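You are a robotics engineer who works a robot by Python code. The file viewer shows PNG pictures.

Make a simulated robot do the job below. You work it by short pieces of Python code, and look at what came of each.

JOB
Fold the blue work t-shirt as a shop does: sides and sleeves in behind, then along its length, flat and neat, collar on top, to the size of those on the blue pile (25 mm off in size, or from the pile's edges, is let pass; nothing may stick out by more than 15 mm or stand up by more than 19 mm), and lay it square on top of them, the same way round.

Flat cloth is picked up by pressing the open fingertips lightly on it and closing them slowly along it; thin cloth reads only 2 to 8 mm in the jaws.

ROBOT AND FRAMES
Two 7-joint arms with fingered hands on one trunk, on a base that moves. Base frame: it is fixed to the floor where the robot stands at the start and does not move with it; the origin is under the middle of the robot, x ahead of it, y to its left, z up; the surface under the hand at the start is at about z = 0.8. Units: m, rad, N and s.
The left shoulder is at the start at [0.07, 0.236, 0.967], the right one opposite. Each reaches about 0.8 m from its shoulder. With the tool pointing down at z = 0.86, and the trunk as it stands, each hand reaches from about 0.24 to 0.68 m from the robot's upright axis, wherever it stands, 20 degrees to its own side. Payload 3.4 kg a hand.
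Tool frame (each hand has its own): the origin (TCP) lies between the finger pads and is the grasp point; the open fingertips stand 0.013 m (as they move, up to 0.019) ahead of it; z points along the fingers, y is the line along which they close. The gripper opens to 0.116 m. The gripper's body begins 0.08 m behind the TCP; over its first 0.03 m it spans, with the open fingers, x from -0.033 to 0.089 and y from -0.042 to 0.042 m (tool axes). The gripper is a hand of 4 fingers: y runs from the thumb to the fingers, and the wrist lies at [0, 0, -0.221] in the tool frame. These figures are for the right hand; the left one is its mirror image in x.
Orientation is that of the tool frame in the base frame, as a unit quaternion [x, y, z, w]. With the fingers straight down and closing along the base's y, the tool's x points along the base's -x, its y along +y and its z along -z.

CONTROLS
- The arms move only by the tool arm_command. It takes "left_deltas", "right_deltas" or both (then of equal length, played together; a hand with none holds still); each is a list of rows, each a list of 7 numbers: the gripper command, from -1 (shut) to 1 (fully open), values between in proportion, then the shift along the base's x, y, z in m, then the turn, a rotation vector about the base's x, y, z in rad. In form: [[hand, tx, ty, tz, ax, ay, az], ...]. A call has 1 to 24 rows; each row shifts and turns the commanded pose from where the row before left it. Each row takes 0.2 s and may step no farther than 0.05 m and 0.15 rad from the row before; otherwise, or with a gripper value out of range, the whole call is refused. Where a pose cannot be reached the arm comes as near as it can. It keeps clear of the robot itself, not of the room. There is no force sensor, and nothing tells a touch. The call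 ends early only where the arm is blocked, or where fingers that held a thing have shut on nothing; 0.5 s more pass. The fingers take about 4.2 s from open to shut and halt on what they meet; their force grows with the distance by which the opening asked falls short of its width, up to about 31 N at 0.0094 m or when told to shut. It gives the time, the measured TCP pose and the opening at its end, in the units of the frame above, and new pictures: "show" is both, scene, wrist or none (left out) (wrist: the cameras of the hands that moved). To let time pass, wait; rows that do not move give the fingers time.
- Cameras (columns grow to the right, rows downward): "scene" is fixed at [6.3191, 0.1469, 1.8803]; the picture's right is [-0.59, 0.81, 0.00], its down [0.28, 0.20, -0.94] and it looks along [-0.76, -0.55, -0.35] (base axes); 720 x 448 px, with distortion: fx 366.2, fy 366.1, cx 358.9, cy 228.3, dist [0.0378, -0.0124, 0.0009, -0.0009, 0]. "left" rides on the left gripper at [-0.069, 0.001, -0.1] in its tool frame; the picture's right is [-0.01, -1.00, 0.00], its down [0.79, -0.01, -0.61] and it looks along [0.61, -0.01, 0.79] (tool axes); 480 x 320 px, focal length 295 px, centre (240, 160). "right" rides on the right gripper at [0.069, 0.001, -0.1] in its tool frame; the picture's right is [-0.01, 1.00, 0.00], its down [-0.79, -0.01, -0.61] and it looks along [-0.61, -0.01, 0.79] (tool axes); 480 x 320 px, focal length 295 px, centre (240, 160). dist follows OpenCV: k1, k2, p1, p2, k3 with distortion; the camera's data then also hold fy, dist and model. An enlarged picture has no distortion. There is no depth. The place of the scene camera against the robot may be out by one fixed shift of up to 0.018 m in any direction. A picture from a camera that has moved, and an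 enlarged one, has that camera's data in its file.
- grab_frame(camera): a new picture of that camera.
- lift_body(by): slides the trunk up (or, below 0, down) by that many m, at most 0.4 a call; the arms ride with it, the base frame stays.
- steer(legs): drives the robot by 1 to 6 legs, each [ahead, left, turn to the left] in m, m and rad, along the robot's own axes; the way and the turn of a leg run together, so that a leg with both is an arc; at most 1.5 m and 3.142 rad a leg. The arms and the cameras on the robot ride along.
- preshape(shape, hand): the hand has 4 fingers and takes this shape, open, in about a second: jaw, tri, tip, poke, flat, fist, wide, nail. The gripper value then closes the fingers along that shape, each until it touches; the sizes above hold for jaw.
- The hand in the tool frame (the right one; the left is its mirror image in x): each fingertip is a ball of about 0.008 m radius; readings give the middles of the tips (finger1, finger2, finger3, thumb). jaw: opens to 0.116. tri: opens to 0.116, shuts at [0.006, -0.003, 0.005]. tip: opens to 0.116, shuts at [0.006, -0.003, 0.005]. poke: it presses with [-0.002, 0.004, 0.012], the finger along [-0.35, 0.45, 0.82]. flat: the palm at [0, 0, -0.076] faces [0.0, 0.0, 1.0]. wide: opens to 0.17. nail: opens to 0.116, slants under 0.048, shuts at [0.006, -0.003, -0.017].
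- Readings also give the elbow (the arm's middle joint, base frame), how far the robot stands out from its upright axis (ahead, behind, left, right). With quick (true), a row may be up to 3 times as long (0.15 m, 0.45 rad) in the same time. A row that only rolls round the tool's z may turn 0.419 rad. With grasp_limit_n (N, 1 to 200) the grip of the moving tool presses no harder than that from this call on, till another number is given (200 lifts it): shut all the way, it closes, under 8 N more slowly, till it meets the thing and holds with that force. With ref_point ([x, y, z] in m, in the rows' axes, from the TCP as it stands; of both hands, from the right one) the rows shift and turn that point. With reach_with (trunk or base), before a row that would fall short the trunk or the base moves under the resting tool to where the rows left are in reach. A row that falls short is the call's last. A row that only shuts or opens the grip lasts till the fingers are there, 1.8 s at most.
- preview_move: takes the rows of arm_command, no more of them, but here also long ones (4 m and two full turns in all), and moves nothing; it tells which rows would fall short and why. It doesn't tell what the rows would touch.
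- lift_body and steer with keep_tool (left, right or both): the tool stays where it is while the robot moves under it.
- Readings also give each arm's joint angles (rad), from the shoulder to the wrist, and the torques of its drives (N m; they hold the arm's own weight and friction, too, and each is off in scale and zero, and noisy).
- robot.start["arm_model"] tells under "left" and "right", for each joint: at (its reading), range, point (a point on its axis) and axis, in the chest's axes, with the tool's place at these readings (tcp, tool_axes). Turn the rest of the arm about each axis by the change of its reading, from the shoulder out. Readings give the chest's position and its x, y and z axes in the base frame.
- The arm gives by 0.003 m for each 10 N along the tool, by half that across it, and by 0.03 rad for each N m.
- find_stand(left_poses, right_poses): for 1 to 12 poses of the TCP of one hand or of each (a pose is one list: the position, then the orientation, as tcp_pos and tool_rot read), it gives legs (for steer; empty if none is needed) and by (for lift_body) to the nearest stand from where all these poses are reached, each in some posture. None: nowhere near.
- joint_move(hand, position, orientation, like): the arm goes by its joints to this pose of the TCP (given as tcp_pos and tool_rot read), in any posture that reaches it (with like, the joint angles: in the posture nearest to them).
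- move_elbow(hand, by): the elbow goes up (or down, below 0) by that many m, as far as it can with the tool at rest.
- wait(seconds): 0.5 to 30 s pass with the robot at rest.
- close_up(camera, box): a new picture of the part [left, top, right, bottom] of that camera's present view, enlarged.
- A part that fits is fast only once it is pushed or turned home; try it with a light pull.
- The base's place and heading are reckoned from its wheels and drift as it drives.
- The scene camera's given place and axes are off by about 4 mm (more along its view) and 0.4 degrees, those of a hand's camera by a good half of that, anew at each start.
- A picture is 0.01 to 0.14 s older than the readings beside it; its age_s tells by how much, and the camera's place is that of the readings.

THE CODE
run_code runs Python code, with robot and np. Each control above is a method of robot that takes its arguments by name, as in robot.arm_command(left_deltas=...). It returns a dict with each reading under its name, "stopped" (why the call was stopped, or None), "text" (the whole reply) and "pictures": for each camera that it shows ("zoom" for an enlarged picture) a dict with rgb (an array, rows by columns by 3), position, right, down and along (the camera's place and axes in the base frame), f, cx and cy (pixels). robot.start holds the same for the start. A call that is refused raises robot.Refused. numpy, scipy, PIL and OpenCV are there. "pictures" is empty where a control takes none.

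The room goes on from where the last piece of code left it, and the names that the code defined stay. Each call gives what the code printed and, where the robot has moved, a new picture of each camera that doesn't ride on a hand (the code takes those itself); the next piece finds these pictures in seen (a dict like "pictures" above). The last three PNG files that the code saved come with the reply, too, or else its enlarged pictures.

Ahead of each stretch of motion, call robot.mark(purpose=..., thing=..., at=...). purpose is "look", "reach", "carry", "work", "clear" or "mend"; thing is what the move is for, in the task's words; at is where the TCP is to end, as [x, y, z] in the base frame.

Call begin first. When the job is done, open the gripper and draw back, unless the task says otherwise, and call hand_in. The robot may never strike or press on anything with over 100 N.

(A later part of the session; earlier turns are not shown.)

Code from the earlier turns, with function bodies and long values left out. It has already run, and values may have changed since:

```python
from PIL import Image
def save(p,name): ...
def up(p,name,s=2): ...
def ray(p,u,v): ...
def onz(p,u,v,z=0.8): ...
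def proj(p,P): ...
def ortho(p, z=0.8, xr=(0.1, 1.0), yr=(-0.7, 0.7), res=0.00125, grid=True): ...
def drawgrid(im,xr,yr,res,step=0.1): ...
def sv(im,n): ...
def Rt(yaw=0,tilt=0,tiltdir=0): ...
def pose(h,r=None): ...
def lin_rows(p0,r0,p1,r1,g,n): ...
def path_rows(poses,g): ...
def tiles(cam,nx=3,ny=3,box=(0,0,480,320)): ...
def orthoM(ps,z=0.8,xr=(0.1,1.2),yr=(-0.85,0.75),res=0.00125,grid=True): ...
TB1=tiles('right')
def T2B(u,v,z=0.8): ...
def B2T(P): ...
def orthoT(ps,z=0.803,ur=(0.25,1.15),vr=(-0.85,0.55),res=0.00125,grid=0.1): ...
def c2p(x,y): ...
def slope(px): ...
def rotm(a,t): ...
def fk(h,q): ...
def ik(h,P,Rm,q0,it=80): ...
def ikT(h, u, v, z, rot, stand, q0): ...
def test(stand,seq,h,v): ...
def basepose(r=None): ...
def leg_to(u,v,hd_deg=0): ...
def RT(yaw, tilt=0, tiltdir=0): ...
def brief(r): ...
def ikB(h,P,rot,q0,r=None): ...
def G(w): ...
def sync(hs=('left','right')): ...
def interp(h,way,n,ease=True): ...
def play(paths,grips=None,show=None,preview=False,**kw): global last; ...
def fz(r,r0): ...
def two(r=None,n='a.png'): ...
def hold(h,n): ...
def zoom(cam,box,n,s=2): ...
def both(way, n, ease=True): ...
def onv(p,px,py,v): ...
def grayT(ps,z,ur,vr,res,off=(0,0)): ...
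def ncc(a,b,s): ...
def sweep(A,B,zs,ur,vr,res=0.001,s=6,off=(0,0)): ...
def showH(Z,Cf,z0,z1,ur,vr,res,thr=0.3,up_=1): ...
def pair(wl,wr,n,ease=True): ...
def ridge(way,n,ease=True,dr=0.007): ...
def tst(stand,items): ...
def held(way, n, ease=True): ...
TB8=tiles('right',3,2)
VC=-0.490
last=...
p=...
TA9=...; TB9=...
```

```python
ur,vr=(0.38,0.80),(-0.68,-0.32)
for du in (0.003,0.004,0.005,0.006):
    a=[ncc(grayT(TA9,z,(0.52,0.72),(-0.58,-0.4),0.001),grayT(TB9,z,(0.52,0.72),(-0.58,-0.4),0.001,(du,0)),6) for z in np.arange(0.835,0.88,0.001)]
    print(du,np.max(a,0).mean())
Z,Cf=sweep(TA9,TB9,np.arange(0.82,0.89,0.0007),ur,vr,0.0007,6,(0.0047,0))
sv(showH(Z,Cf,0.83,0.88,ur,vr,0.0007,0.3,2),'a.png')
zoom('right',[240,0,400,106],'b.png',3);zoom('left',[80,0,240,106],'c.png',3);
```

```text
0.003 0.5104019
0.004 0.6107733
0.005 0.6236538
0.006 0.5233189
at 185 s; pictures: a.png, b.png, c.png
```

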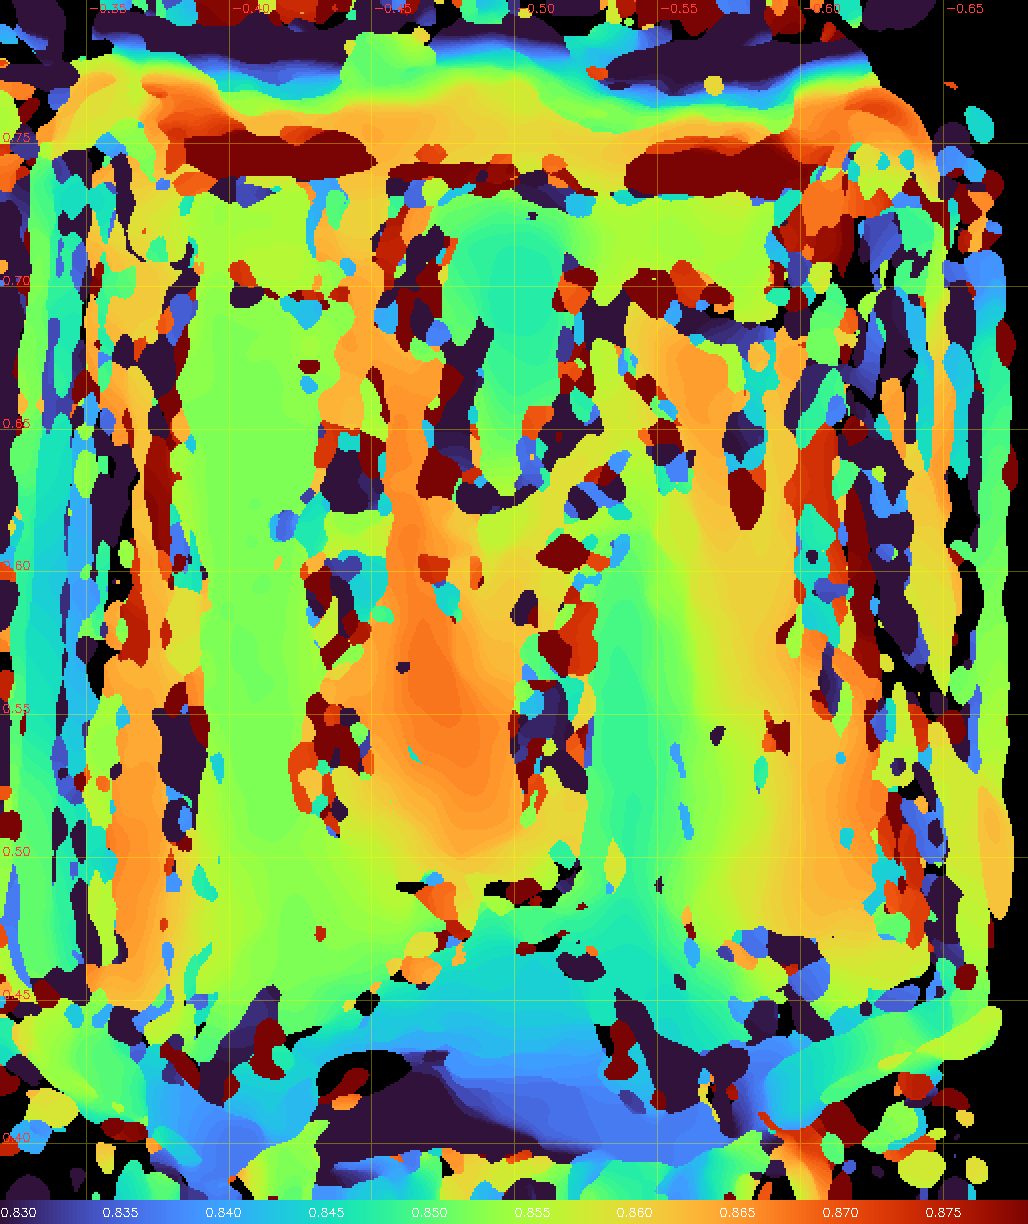

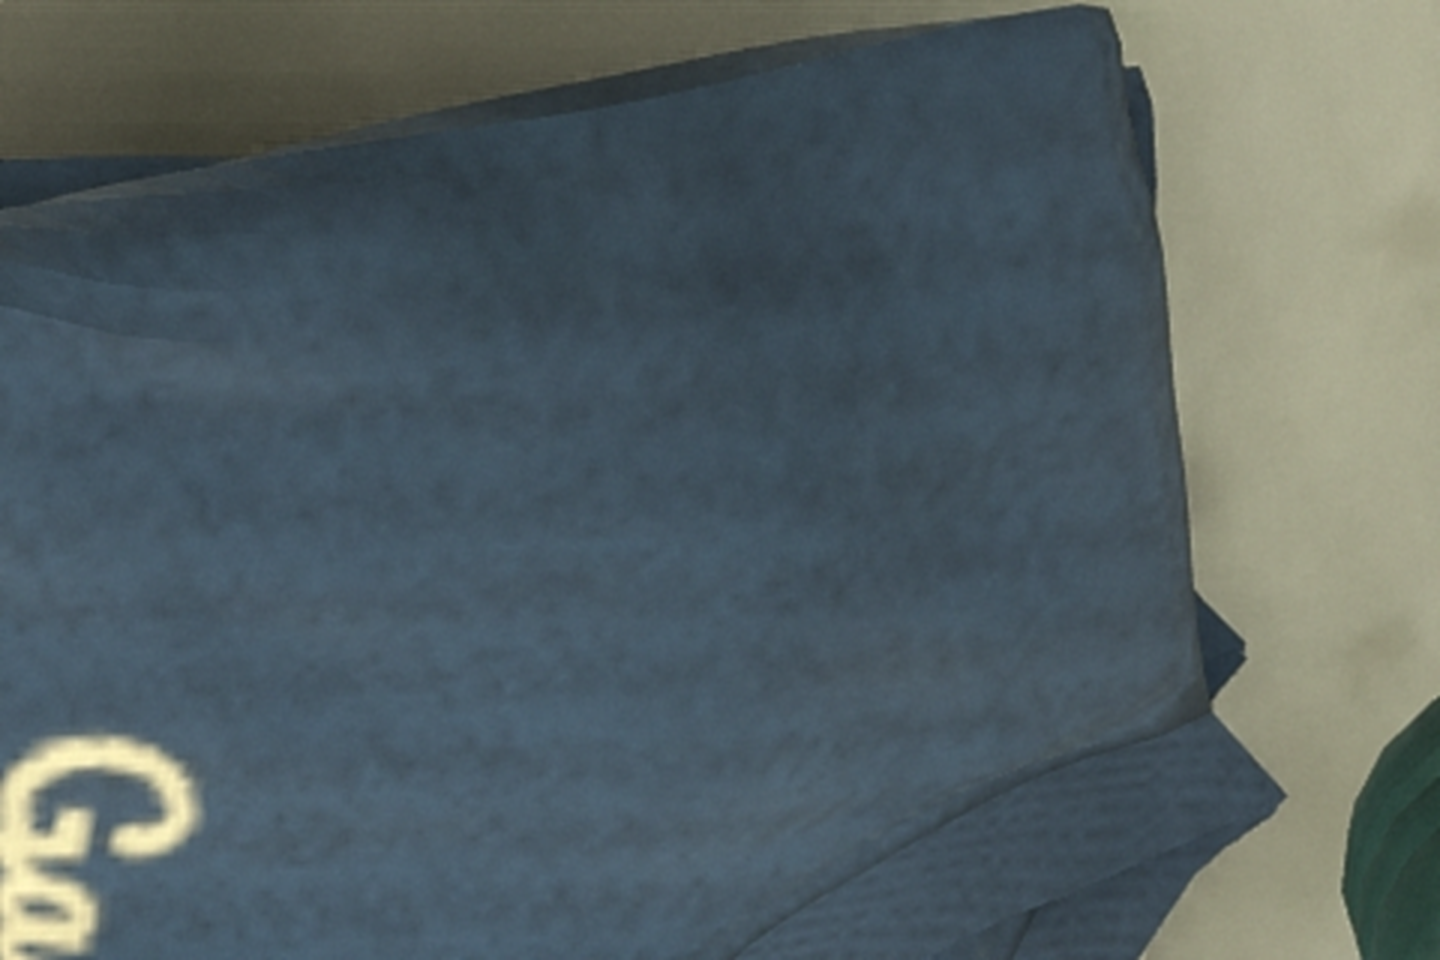

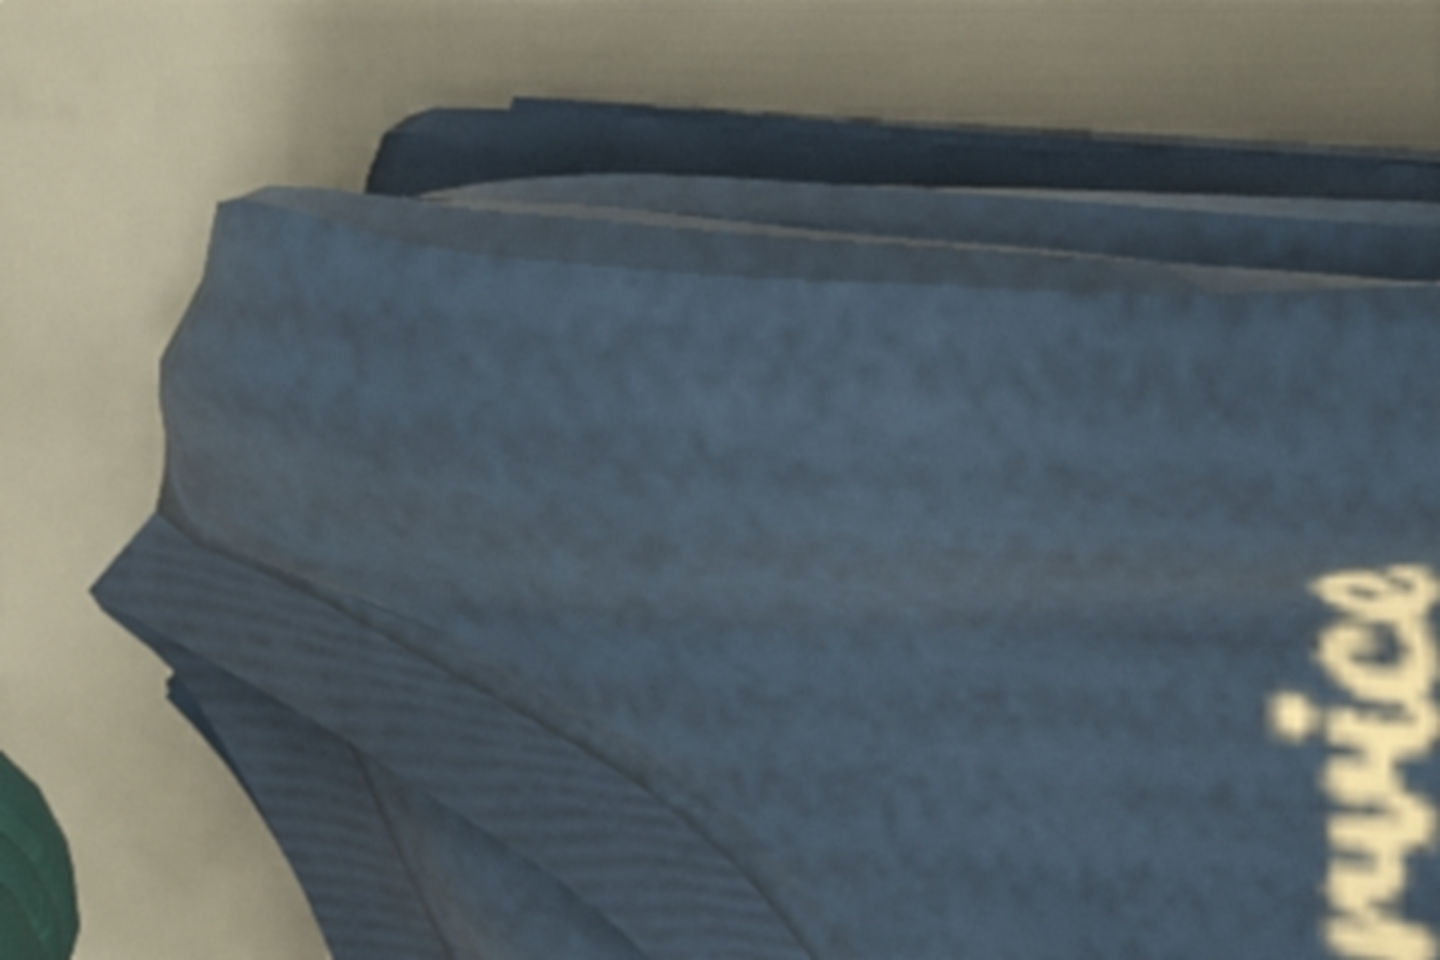

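```python
robot.mark(purpose='look',thing='blue work t-shirt, its layers at the collar edge',at=list(T2B(0.31,-0.58,0.86)))
last=robot.steer(legs=[leg_to(0.09,-0.435,0)]); brief(last); sync()
p={'right':interp('right',[(T2B(0.36,-0.61,0.98),RT(50,-15,0)),(T2B(0.305,-0.585,0.855),RT(22,-22,0))],16)}
if play(p,preview=True):
    play(p,show='wrist'); up(last['pictures']['right'],'a.png',3)
```

```text
t 187.4 stopped None base [0.1512, -0.4181, 0.142] chest [0.154, -0.4158, 1.2474]
left T [ 0.4564 -0.3322  1.0993] w 0.1152 zaxis [-0.003  0.    -1.   ] xaxis [ 0.002 -1.    -0.   ] q [2.009, 0.709, -1.759, 2.129, -1.237, 1.485, 1.377] tq [10.12, -0.09, 6.23, -1.82, 0.11, 0.02, -0.01]
right T [ 0.4566 -0.6418  1.0991] w 0.1152 zaxis [-0.004  0.002 -1.   ] xaxis [-0.002 -1.    -0.002] q [1.604, 1.114, -1.34, 2.246, -1.395, 1.763, 1.154] tq [9.95, -0.41, 6.59, 1.4, 0.14, 0.1, -0.06]
every row is in reach
t 191.0 stopped None base [0.1512, -0.4181, 0.142] chest [0.1526, -0.4157, 1.2475]
left T [ 0.4553 -0.3319  1.0998] w 0.1152 zaxis [-0.003  0.    -1.   ] xaxis [ 0.002 -1.    -0.   ] q [2.009, 0.709, -1.759, 2.131, -1.237, 1.485, 1.377] tq [9.19, -0.49, 5.51, -2.51, 0.11, -0.06, 0.0]
right T [ 0.3038 -0.585   0.8558] w 0.1152 zaxis [-0.379 -0.008 -0.925] xaxis [-0.856 -0.377  0.354] q [1.077, 0.913, -1.775, 2.241, -1.806, 1.395, 2.543] tq [7.43, 0.24, 4.7, 5.4, 0.39, 0.22, -0.05]
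at 191 s; pictures: scene, a.png
```

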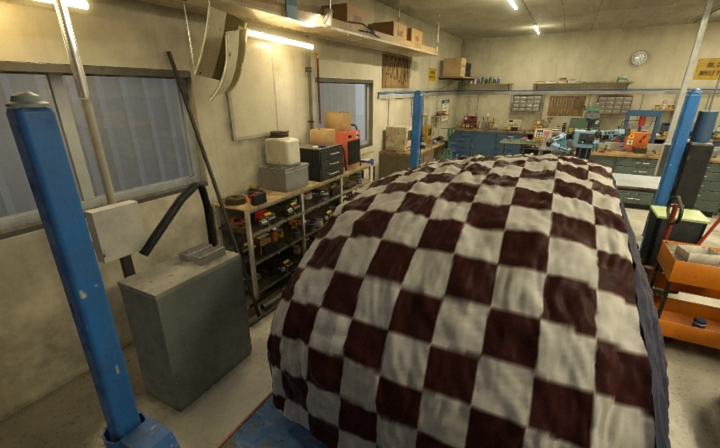

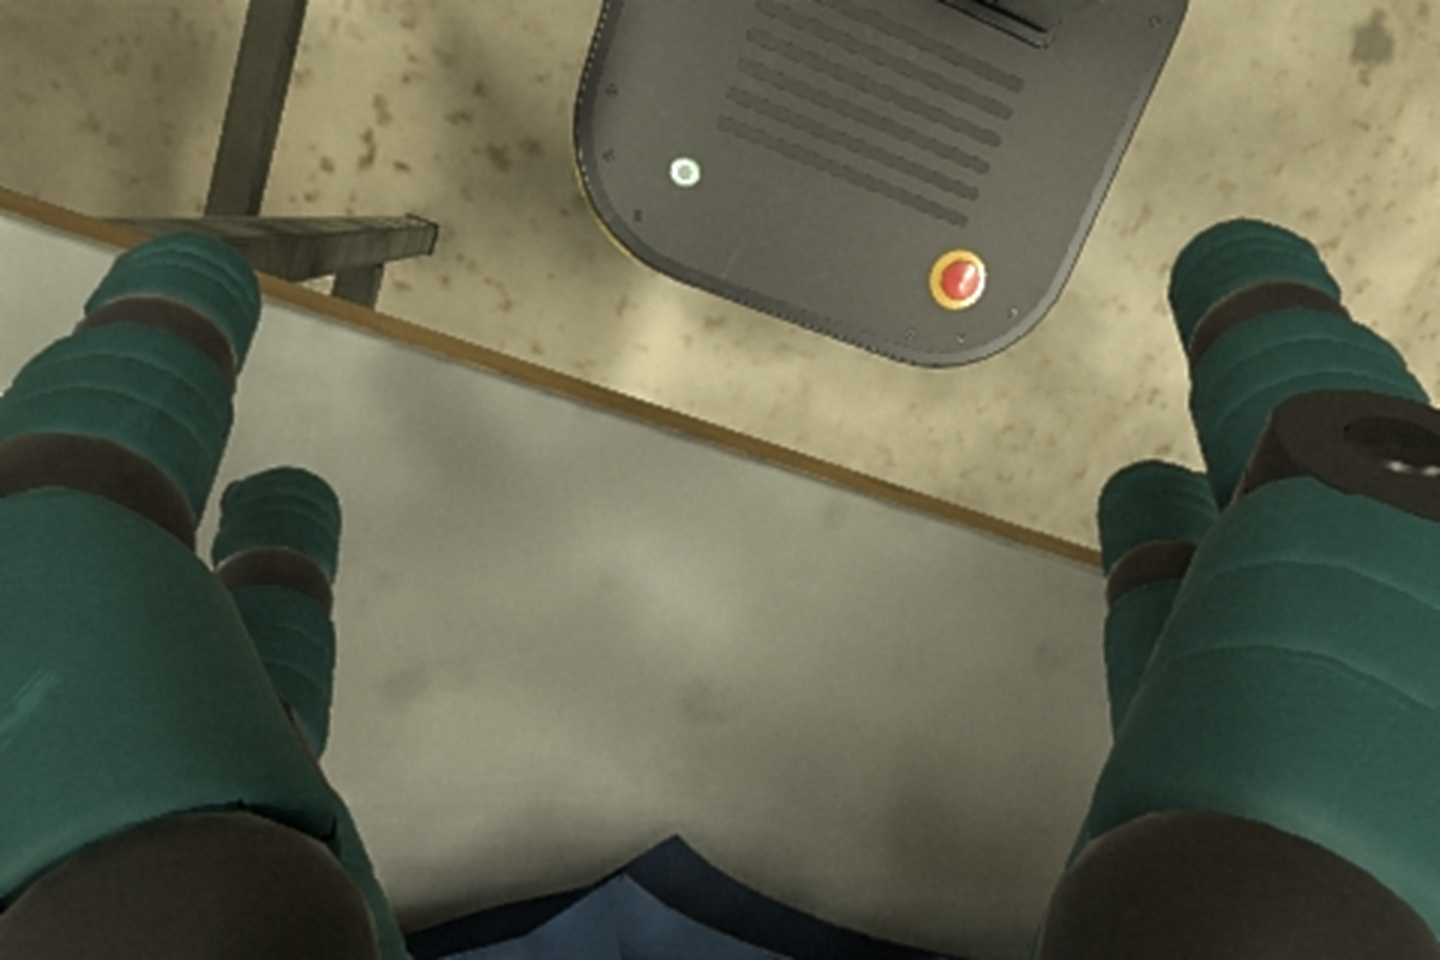

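```python
p={'right':interp('right',[(T2B(0.362,-0.57,0.838),RT(20,15,0))],8)}
if play(p,preview=True):
    play(p,show='wrist'); up(last['pictures']['right'],'a.png',3)
```

```text
every row is in reach
t 193.2 stopped None base [0.1512, -0.4181, 0.142] chest [0.1524, -0.4156, 1.2478]
left T [ 0.4552 -0.3319  1.0998] w 0.1152 zaxis [-0.003  0.    -1.   ] xaxis [ 0.002 -1.    -0.   ] q [2.007, 0.709, -1.759, 2.129, -1.237, 1.485, 1.377] tq [9.27, -0.54, 6.35, -2.43, 0.08, 0.03, -0.01]
right T [ 0.3606 -0.5702  0.8387] w 0.1152 zaxis [ 0.26  -0.004 -0.966] xaxis [-0.907 -0.345 -0.242] q [1.0, 0.881, -1.929, 2.416, -2.693, 1.417, 2.964] tq [6.29, 0.29, 3.89, 7.05, -0.32, 0.26, -0.06]
at 193 s; pictures: scene, a.png
```

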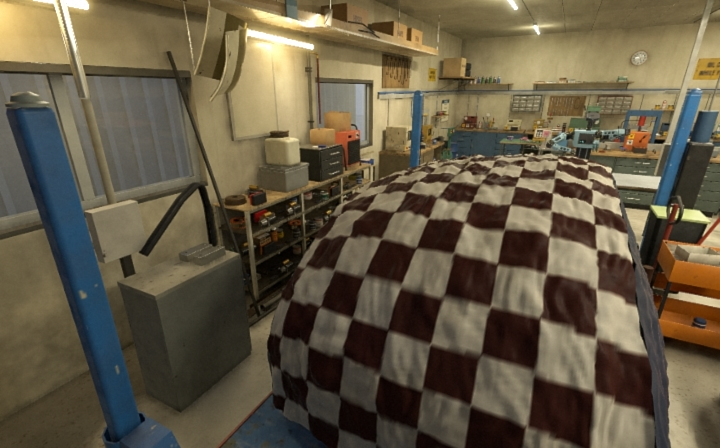

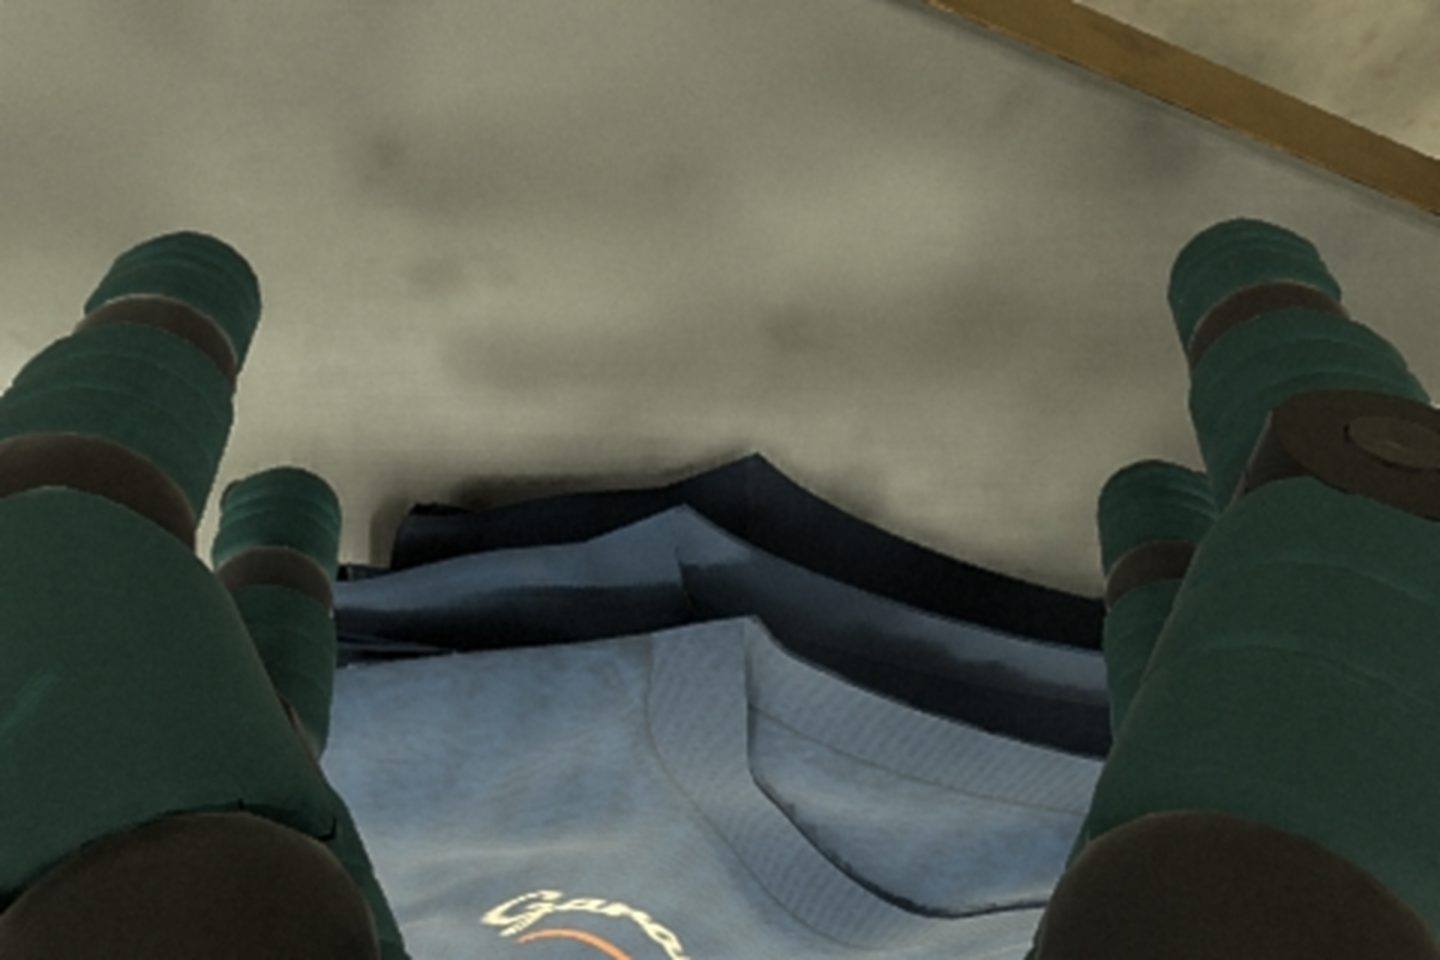

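```python
def zb(cam,box,n,s=3,gam=0.55,flip=True):
    p=robot.close_up(camera=cam,box=box)['pictures']['zoom']; im=(255*(p['rgb']/255.)**gam).astype(np.uint8)
    if flip: im=im[::-1,::-1]
    im=Image.fromarray(im); im.resize((im.width*s,im.height*s),Image.LANCZOS).save(n); return p
F1=zb('right',[100,150,250,250],'a.png',2);F2=zb('right',[230,170,380,270],'b.png',2)
PF=last['pictures']['right']
def tri(*pp):
    A=np.zeros((3,3));b=np.zeros(3)
    for p,x,y in pp:
        o,d=ray(p,x,y);M=np.eye(3)-np.outer(d,d);A+=M;b+=M@o
    return B2T(np.linalg.solve(A,b)).round(4)
for name,px in(('pile top tip',(228,168.5)),('pile low tip',(252.5,151)),('my tip',(251.5,205.5))):
    print(name,[B2T(onz(PF,*px,z)).round(3) for z in (0.81,0.82,0.83,0.84,0.85)])
TL10=tiles('left',3,3,(100,0,480,240)); sv(orthoT(TL10,0.845,(0.35,0.7),(-0.68,-0.30),0.0005,0.05),'c.png')
```

```text
pile top tip [array([ 0.417, -0.563,  0.81 ]), array([ 0.404, -0.566,  0.82 ]), array([ 0.391, -0.569,  0.83 ]), array([ 0.377, -0.571,  0.84 ]), array([ 0.364, -0.574,  0.85 ])]
pile low tip [array([ 0.395, -0.555,  0.81 ]), array([ 0.384, -0.559,  0.82 ]), array([ 0.373, -0.562,  0.83 ]), array([ 0.361, -0.566,  0.84 ]), array([ 0.35 , -0.569,  0.85 ])]
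my tip [array([ 0.453, -0.534,  0.81 ]), array([ 0.436, -0.539,  0.82 ]), array([ 0.42 , -0.545,  0.83 ]), array([ 0.403, -0.55 ,  0.84 ]), array([ 0.386, -0.556,  0.85 ])]
at 193 s; pictures: a.png, b.png, c.png
```

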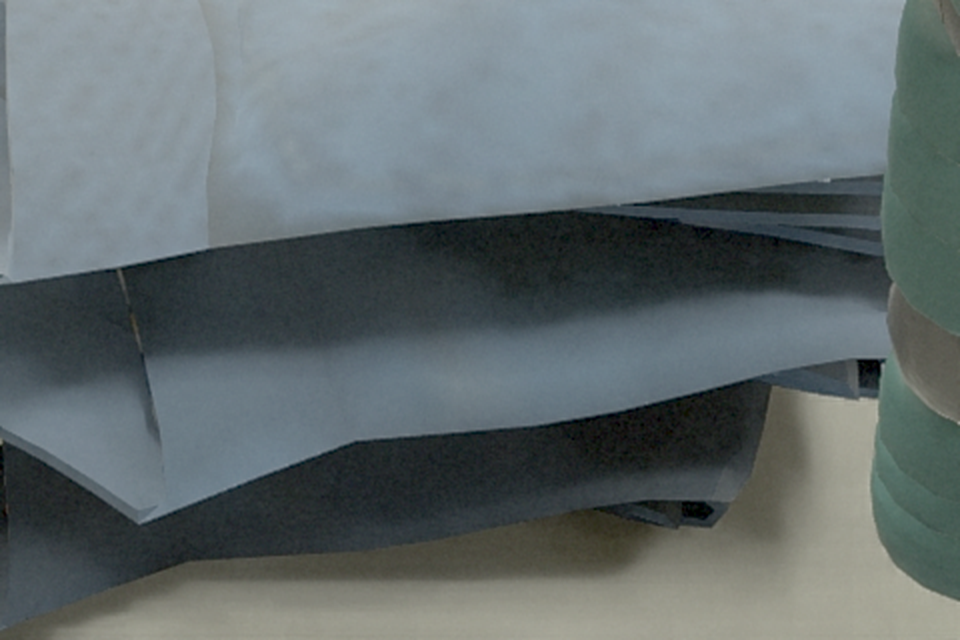

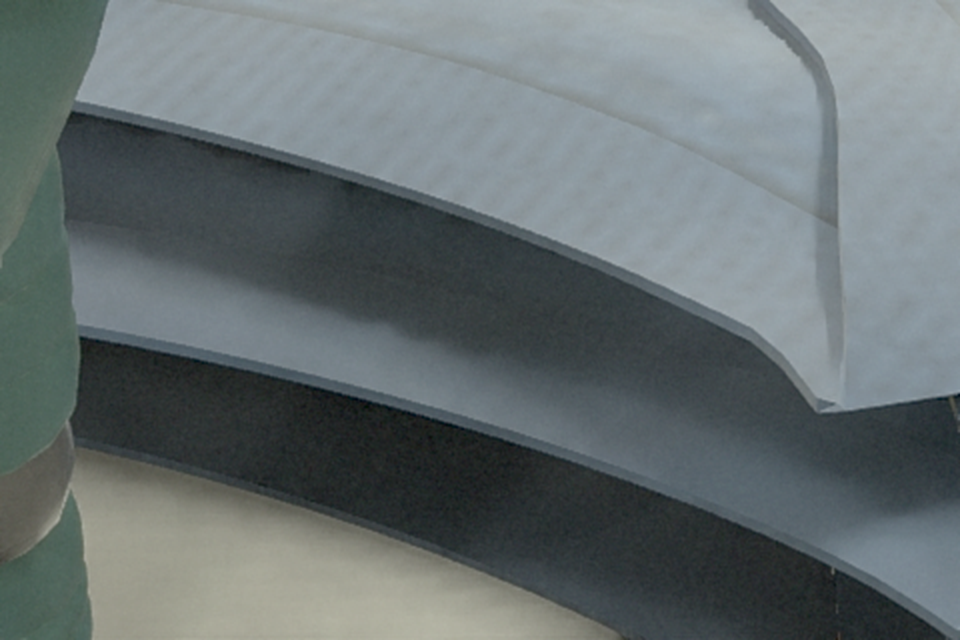

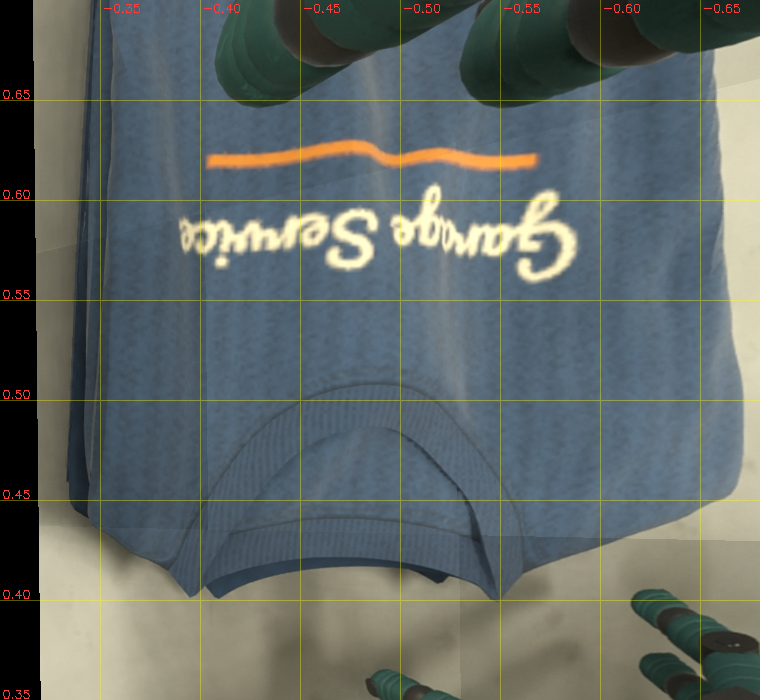

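```python
def fl(x,y): return 480-x/2,320-y/2
for name,px in(('hem low right',fl(880,255)),('hem low left',fl(600,208)),('hem top',fl(880,178)),('pile shoulder',fl(870,358)),('pile neck',fl(355,440))):
    print(name,[B2T(onz(F1,*px,z)).round(3) for z in (0.82,0.825,0.83,0.835,0.84)])
ur,vr=(0.39,0.79),(-0.65,-0.33)
best=[]
for du in np.arange(-0.004,0.0041,0.001):
  for dv in np.arange(-0.004,0.0041,0.002):
    a=[ncc(grayT(TB1,z,(0.52,0.7),(-0.6,-0.38),0.002),grayT(TB8,z,(0.52,0.7),(-0.6,-0.38),0.002,(du-0.003,dv)),8) for z in np.arange(0.82,0.846,0.002)]
    m=np.mean(a,(1,2)); best.append((m.max().round(3),round(du-0.003,3),round(dv,3),round(0.82+0.002*m.argmax(),3)))
print(sorted(best)[-4:])
```

```text
hem low right [array([ 0.492, -0.629,  0.82 ]), array([ 0.481, -0.628,  0.825]), array([ 0.47 , -0.626,  0.83 ]), array([ 0.459, -0.624,  0.835]), array([ 0.448, -0.622,  0.84 ])]
hem low left [array([ 0.487, -0.597,  0.82 ]), array([ 0.477, -0.597,  0.825]), array([ 0.466, -0.597,  0.83 ]), array([ 0.455, -0.597,  0.835]), array([ 0.444, -0.596,  0.84 ])]
hem top [array([ 0.515, -0.629,  0.82 ]), array([ 0.502, -0.628,  0.825]), array([ 0.49 , -0.626,  0.83 ]), array([ 0.478, -0.624,  0.835]), array([ 0.465, -0.622,  0.84 ])]
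pile shoulder [array([ 0.466, -0.628,  0.82 ]), array([ 0.457, -0.626,  0.825]), array([ 0.447, -0.625,  0.83 ]), array([ 0.437, -0.623,  0.835]), array([ 0.427, -0.621,  0.84 ])]
pile neck [array([ 0.425, -0.581,  0.82 ]), array([ 0.418, -0.581,  0.825]), array([ 0.41 , -0.582,  0.83 ]), array([ 0.402, -0.583,  0.835]), array([ 0.394, -0.583,  0.84 ])]
[(np.float32(0.659), np.float64(-0.003), np.float64(0.0), np.float64(0.83)), (np.float32(0.66), np.float64(0.0), np.float64(0.002), np.float64(0.824)), (np.float32(0.662), np.float64(-0.001), np.float64(0.002), np.float64(0.824)), (np.float32(0.665), np.float64(0.001), np.float64(0.004), np.float64(0.82))]
at 193 s; pictures: none, as the robot has not moved
```

```python
robot.mark(purpose='mend',thing='blue work t-shirt, take the right shoulder to roll its side fold in',at=list(T2B(0.428,-0.58,0.865)))
p={'right':interp('right',[(T2B(0.37,-0.575,0.90),RT(45,8,0)),(T2B(0.41,-0.578,0.905),RT(90,6,10)),(T2B(0.428,-0.58,0.872),RT(108,6,18))],18),
   'left':interp('left',[(T2B(0.56,-0.33,1.10),RT(90))],18)}
if play(p,preview=True):
    play(p,{'right':G(0.04)},show='wrist'); two(); r0=last
    sv(np.hstack([orthoT(last['pictures']['right'],0.84,(0.35,0.6),(-0.68,-0.43),0.0005,0.02),orthoT(last['pictures']['left'],0.845,(0.35,0.6),(-0.68,-0.43),0.0005,0.02)]),'b.png')
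```

```text
every row is in reach
t 197.3 stopped None base [0.1512, -0.4181, 0.142] chest [0.1532, -0.4157, 1.2471]
left T [ 0.5591 -0.33    1.0995] w 0.1152 zaxis [-0.003  0.    -1.   ] xaxis [ 0.003 -1.    -0.   ] q [1.923, 0.569, -1.772, 1.702, -1.279, 1.527, 1.098] tq [10.84, -0.42, 6.4, -2.06, -0.02, 0.02, 0.01]
right T [ 0.4273 -0.5793  0.8721] w 0.04 zaxis [ 0.103  0.036 -0.994] xaxis [ 0.307 -0.952 -0.002] q [1.407, 0.895, -1.986, 2.269, -2.128, 1.192, 1.199] tq [9.08, 0.15, 5.4, 4.79, -0.17, -0.05, -0.13]
at 197 s; pictures: scene, a.png, b.png
```

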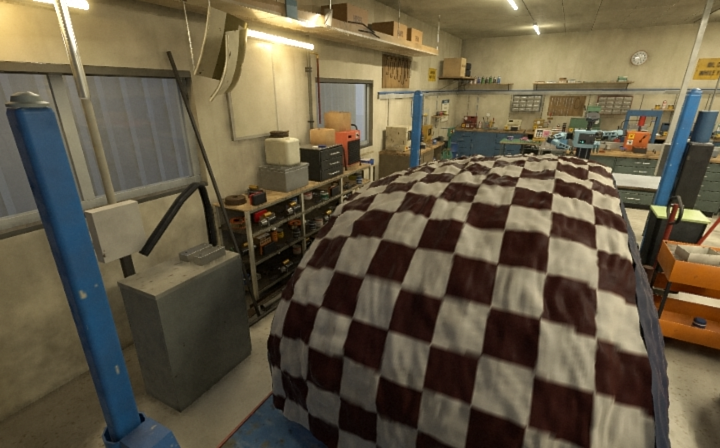

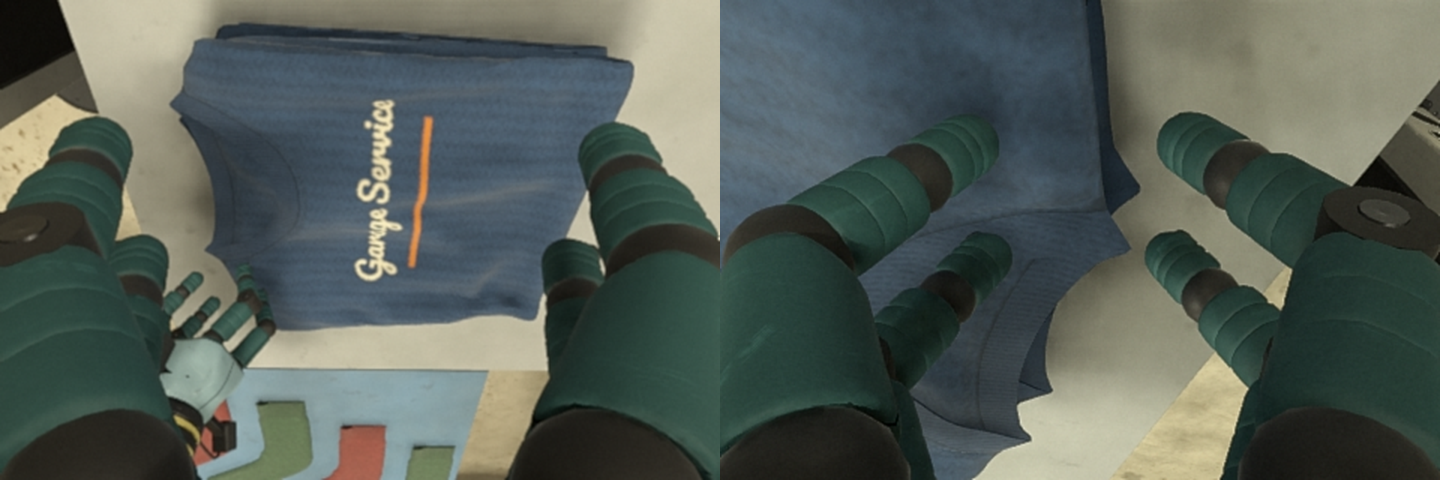

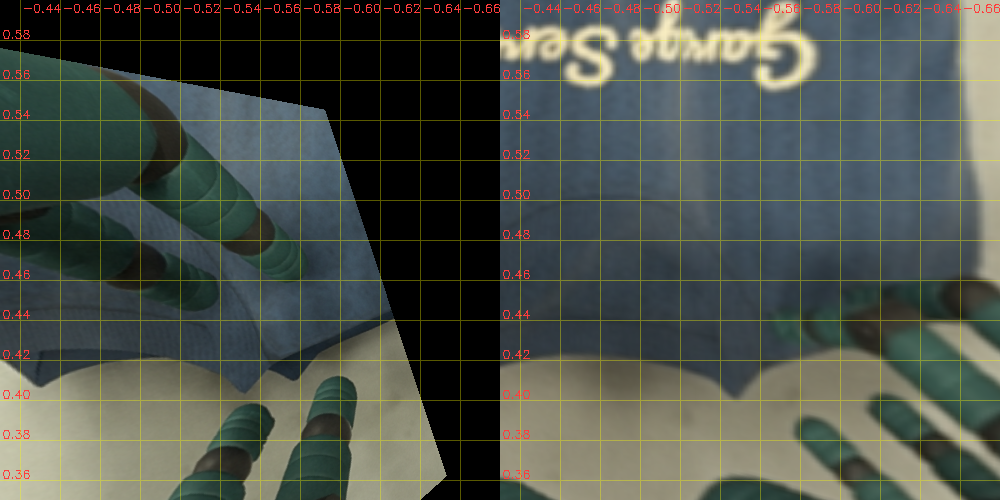

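```python
def one(h,way,n,ease=True): return {h:interp(h,[(T2B(u,v,z),RT(y,t,y-90)) for u,v,z,y,t in way],n,ease)}
for zt in (0.850,0.844,0.839):
    play(one('right',[(0.428,-0.58,zt,108,6)],3),show='wrist')
    f=fz(last,r0)['right']; dz=B2T(pose('right')[0])[2]-zt; print('zt',zt,'f',f,'dz',round(dz,4))
    if dz>0.0016 or f>4: break
up(last['pictures']['right'],'a.png',2)
```

```text
t 198.4 stopped None base [0.1512, -0.4181, 0.142] chest [0.1521, -0.4157, 1.2474]
left T [ 0.5583 -0.33    1.0997] w 0.1152 zaxis [ 0. -0. -1.] xaxis [ 0.003 -1.     0.   ] q [1.923, 0.569, -1.772, 1.702, -1.279, 1.527, 1.098] tq [11.0, -0.52, 6.47, -2.45, 0.08, -0.06, -0.09]
right T [ 0.4268 -0.5798  0.8535] w 0.041 zaxis [ 0.112  0.034 -0.993] xaxis [ 0.307 -0.952  0.002] q [1.361, 0.88, -2.004, 2.231, -2.189, 1.162, 1.211] tq [5.77, -0.43, 2.62, 4.07, 0.66, -0.27, -0.07]
zt 0.85 f 11.0 dz 0.0035
at 198 s; pictures: scene, a.png
```

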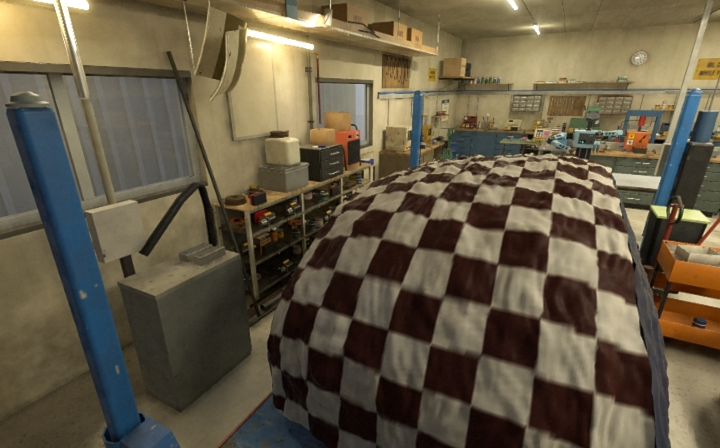

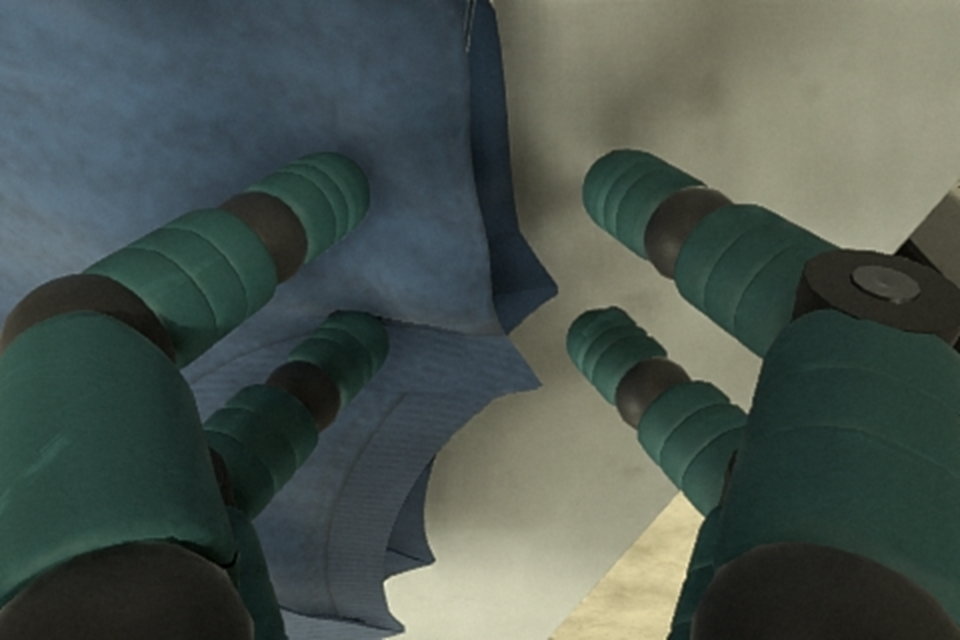

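```python
p=one('right',[(0.429,-0.5797,0.8515,108,6),(0.438,-0.5768,0.8505,108,5)],8,False); p={h:v+[v[-1]]*2 for h,v in p.items()}
gs=[G(w) for w in np.linspace(0.04,0.004,9)[1:]]+[-1,-1]
play(p,{'right':gs},show='wrist'); print(fz(last,r0),last['right_fingertips']); two(); zoom('right',[150,30,330,220],'b.png');
```

```text
t 200.6 stopped None base [0.1512, -0.4181, 0.142] chest [0.1516, -0.4157, 1.2472]
left T [ 0.5583 -0.33    1.0996] w 0.1152 zaxis [-0.003  0.    -1.   ] xaxis [ 0.003 -1.    -0.   ] q [1.923, 0.567, -1.772, 1.698, -1.279, 1.527, 1.096] tq [11.66, -0.53, 6.56, -2.23, 0.04, 0.02, -0.03]
right T [ 0.4355 -0.577   0.8537] w 0.014 zaxis [ 0.092  0.019 -0.996] xaxis [ 0.307 -0.952  0.01 ] q [1.367, 0.843, -1.984, 2.183, -2.131, 1.176, 1.182] tq [8.9, -0.51, 5.12, 2.07, -0.79, -0.36, -0.15]
{'left': -1.4, 'right': 2.6} [[0.0186, 0.0053, -0.0014], [-0.0189, 0.0034, -0.0006], [-0.0183, -0.0053, -0.0004], [0.0193, -0.0101, 0.0018]]
Traceback (most recent call last):
  File "code78", line 4, in <module>
    play(p,{'right':gs},show='wrist'); print(fz(last,r0),last['right_fingertips']); two(); zoom('right',[150,30,330,220],'b.png');
                                                                                    ~~~^^
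  File "code19", line 15, in two
    ims=[Image.fromarray(r['pictures'][h]['rgb']).resize((720,480),Image.LANCZOS) for h in('left','right')]
                         ~~~~~~~~~~~~~^^^
KeyError: 'left'
at 201 s; pictures: scene
```

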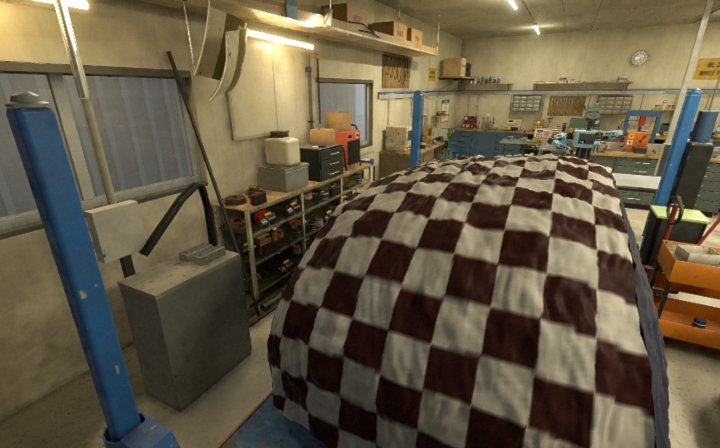

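```python
def grab2(n='a.png'):
    pp={h:robot.grab_frame(camera=h)['pictures'][h] for h in('left','right')}
    two({'pictures':pp},n); return pp
pp=grab2(); zoom('right',[150,30,330,220],'b.png');
```

```text
at 201 s; pictures: a.png, b.png
```

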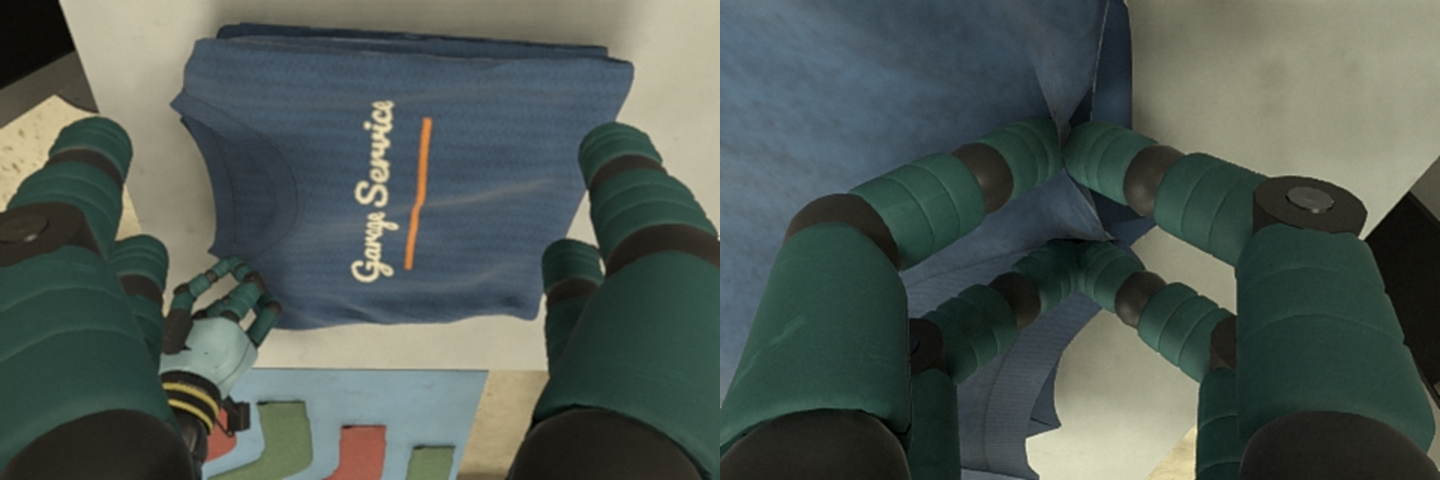

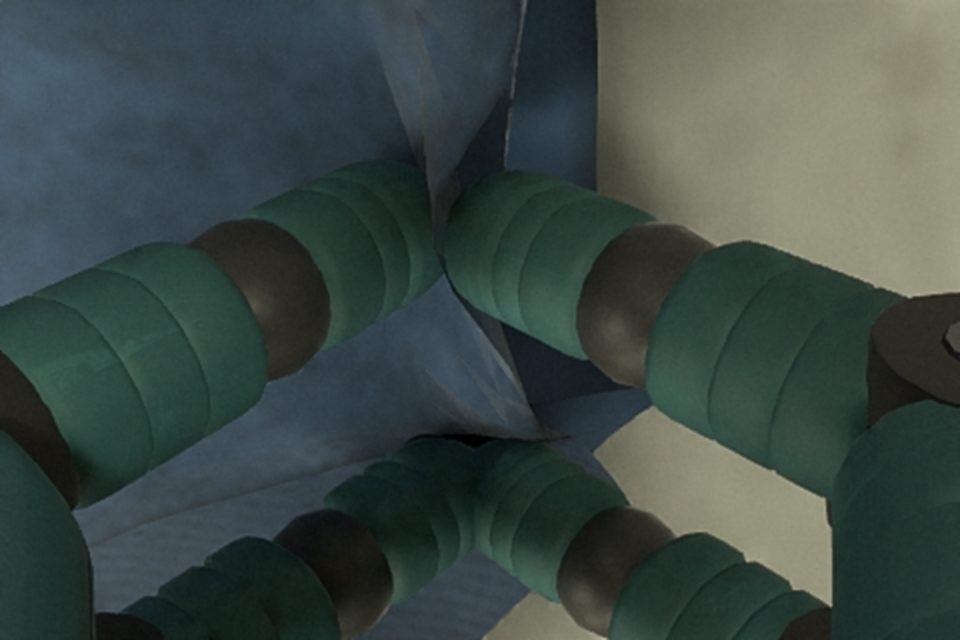

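```python
REF=tiles('left',2,2,(90,0,450,240))
robot.mark(purpose='mend',thing='blue work t-shirt, draw the upper half over the sleeve',at=list(T2B(0.41,-0.592,0.862)))
play(one('right',[(0.4365,-0.577,0.859,108,5),(0.410,-0.592,0.862,108,5)],8)); print(last['right_fingertips'])
pp=grab2()
def cmp(n='b.png',z=0.852):
    T=tiles('left',2,2,(90,0,450,240))
    sv(np.hstack([orthoT(t,z,(0.33,0.80),(-0.71,-0.31),0.0006,0.05) for t in(REF,T)]),n); return T
T1=cmp()
```

```text
t 202.6 stopped None base [0.1512, -0.4181, 0.142] chest [0.1532, -0.4157, 1.2471]
left T [ 0.5591 -0.3301  1.0994] w 0.1152 zaxis [-0.003  0.    -1.   ] xaxis [ 0.003 -1.    -0.   ] q [1.923, 0.569, -1.772, 1.702, -1.278, 1.527, 1.098] tq [11.25, -0.73, 6.26, -2.13, 0.01, 0.01, -0.02]
right T [ 0.4095 -0.5914  0.8626] w 0.0137 zaxis [ 0.09   0.023 -0.996] xaxis [ 0.308 -0.952  0.005] q [1.368, 0.942, -2.004, 2.307, -2.182, 1.199, 1.204] tq [8.13, 0.6, 4.88, 5.35, 0.03, 0.26, -0.1]
[[0.0197, 0.0037, -0.0019], [-0.0189, 0.0034, -0.0006], [-0.0183, -0.0053, -0.0004], [0.0193, -0.0101, 0.0018]]
at 203 s; pictures: scene, a.png, b.png
```

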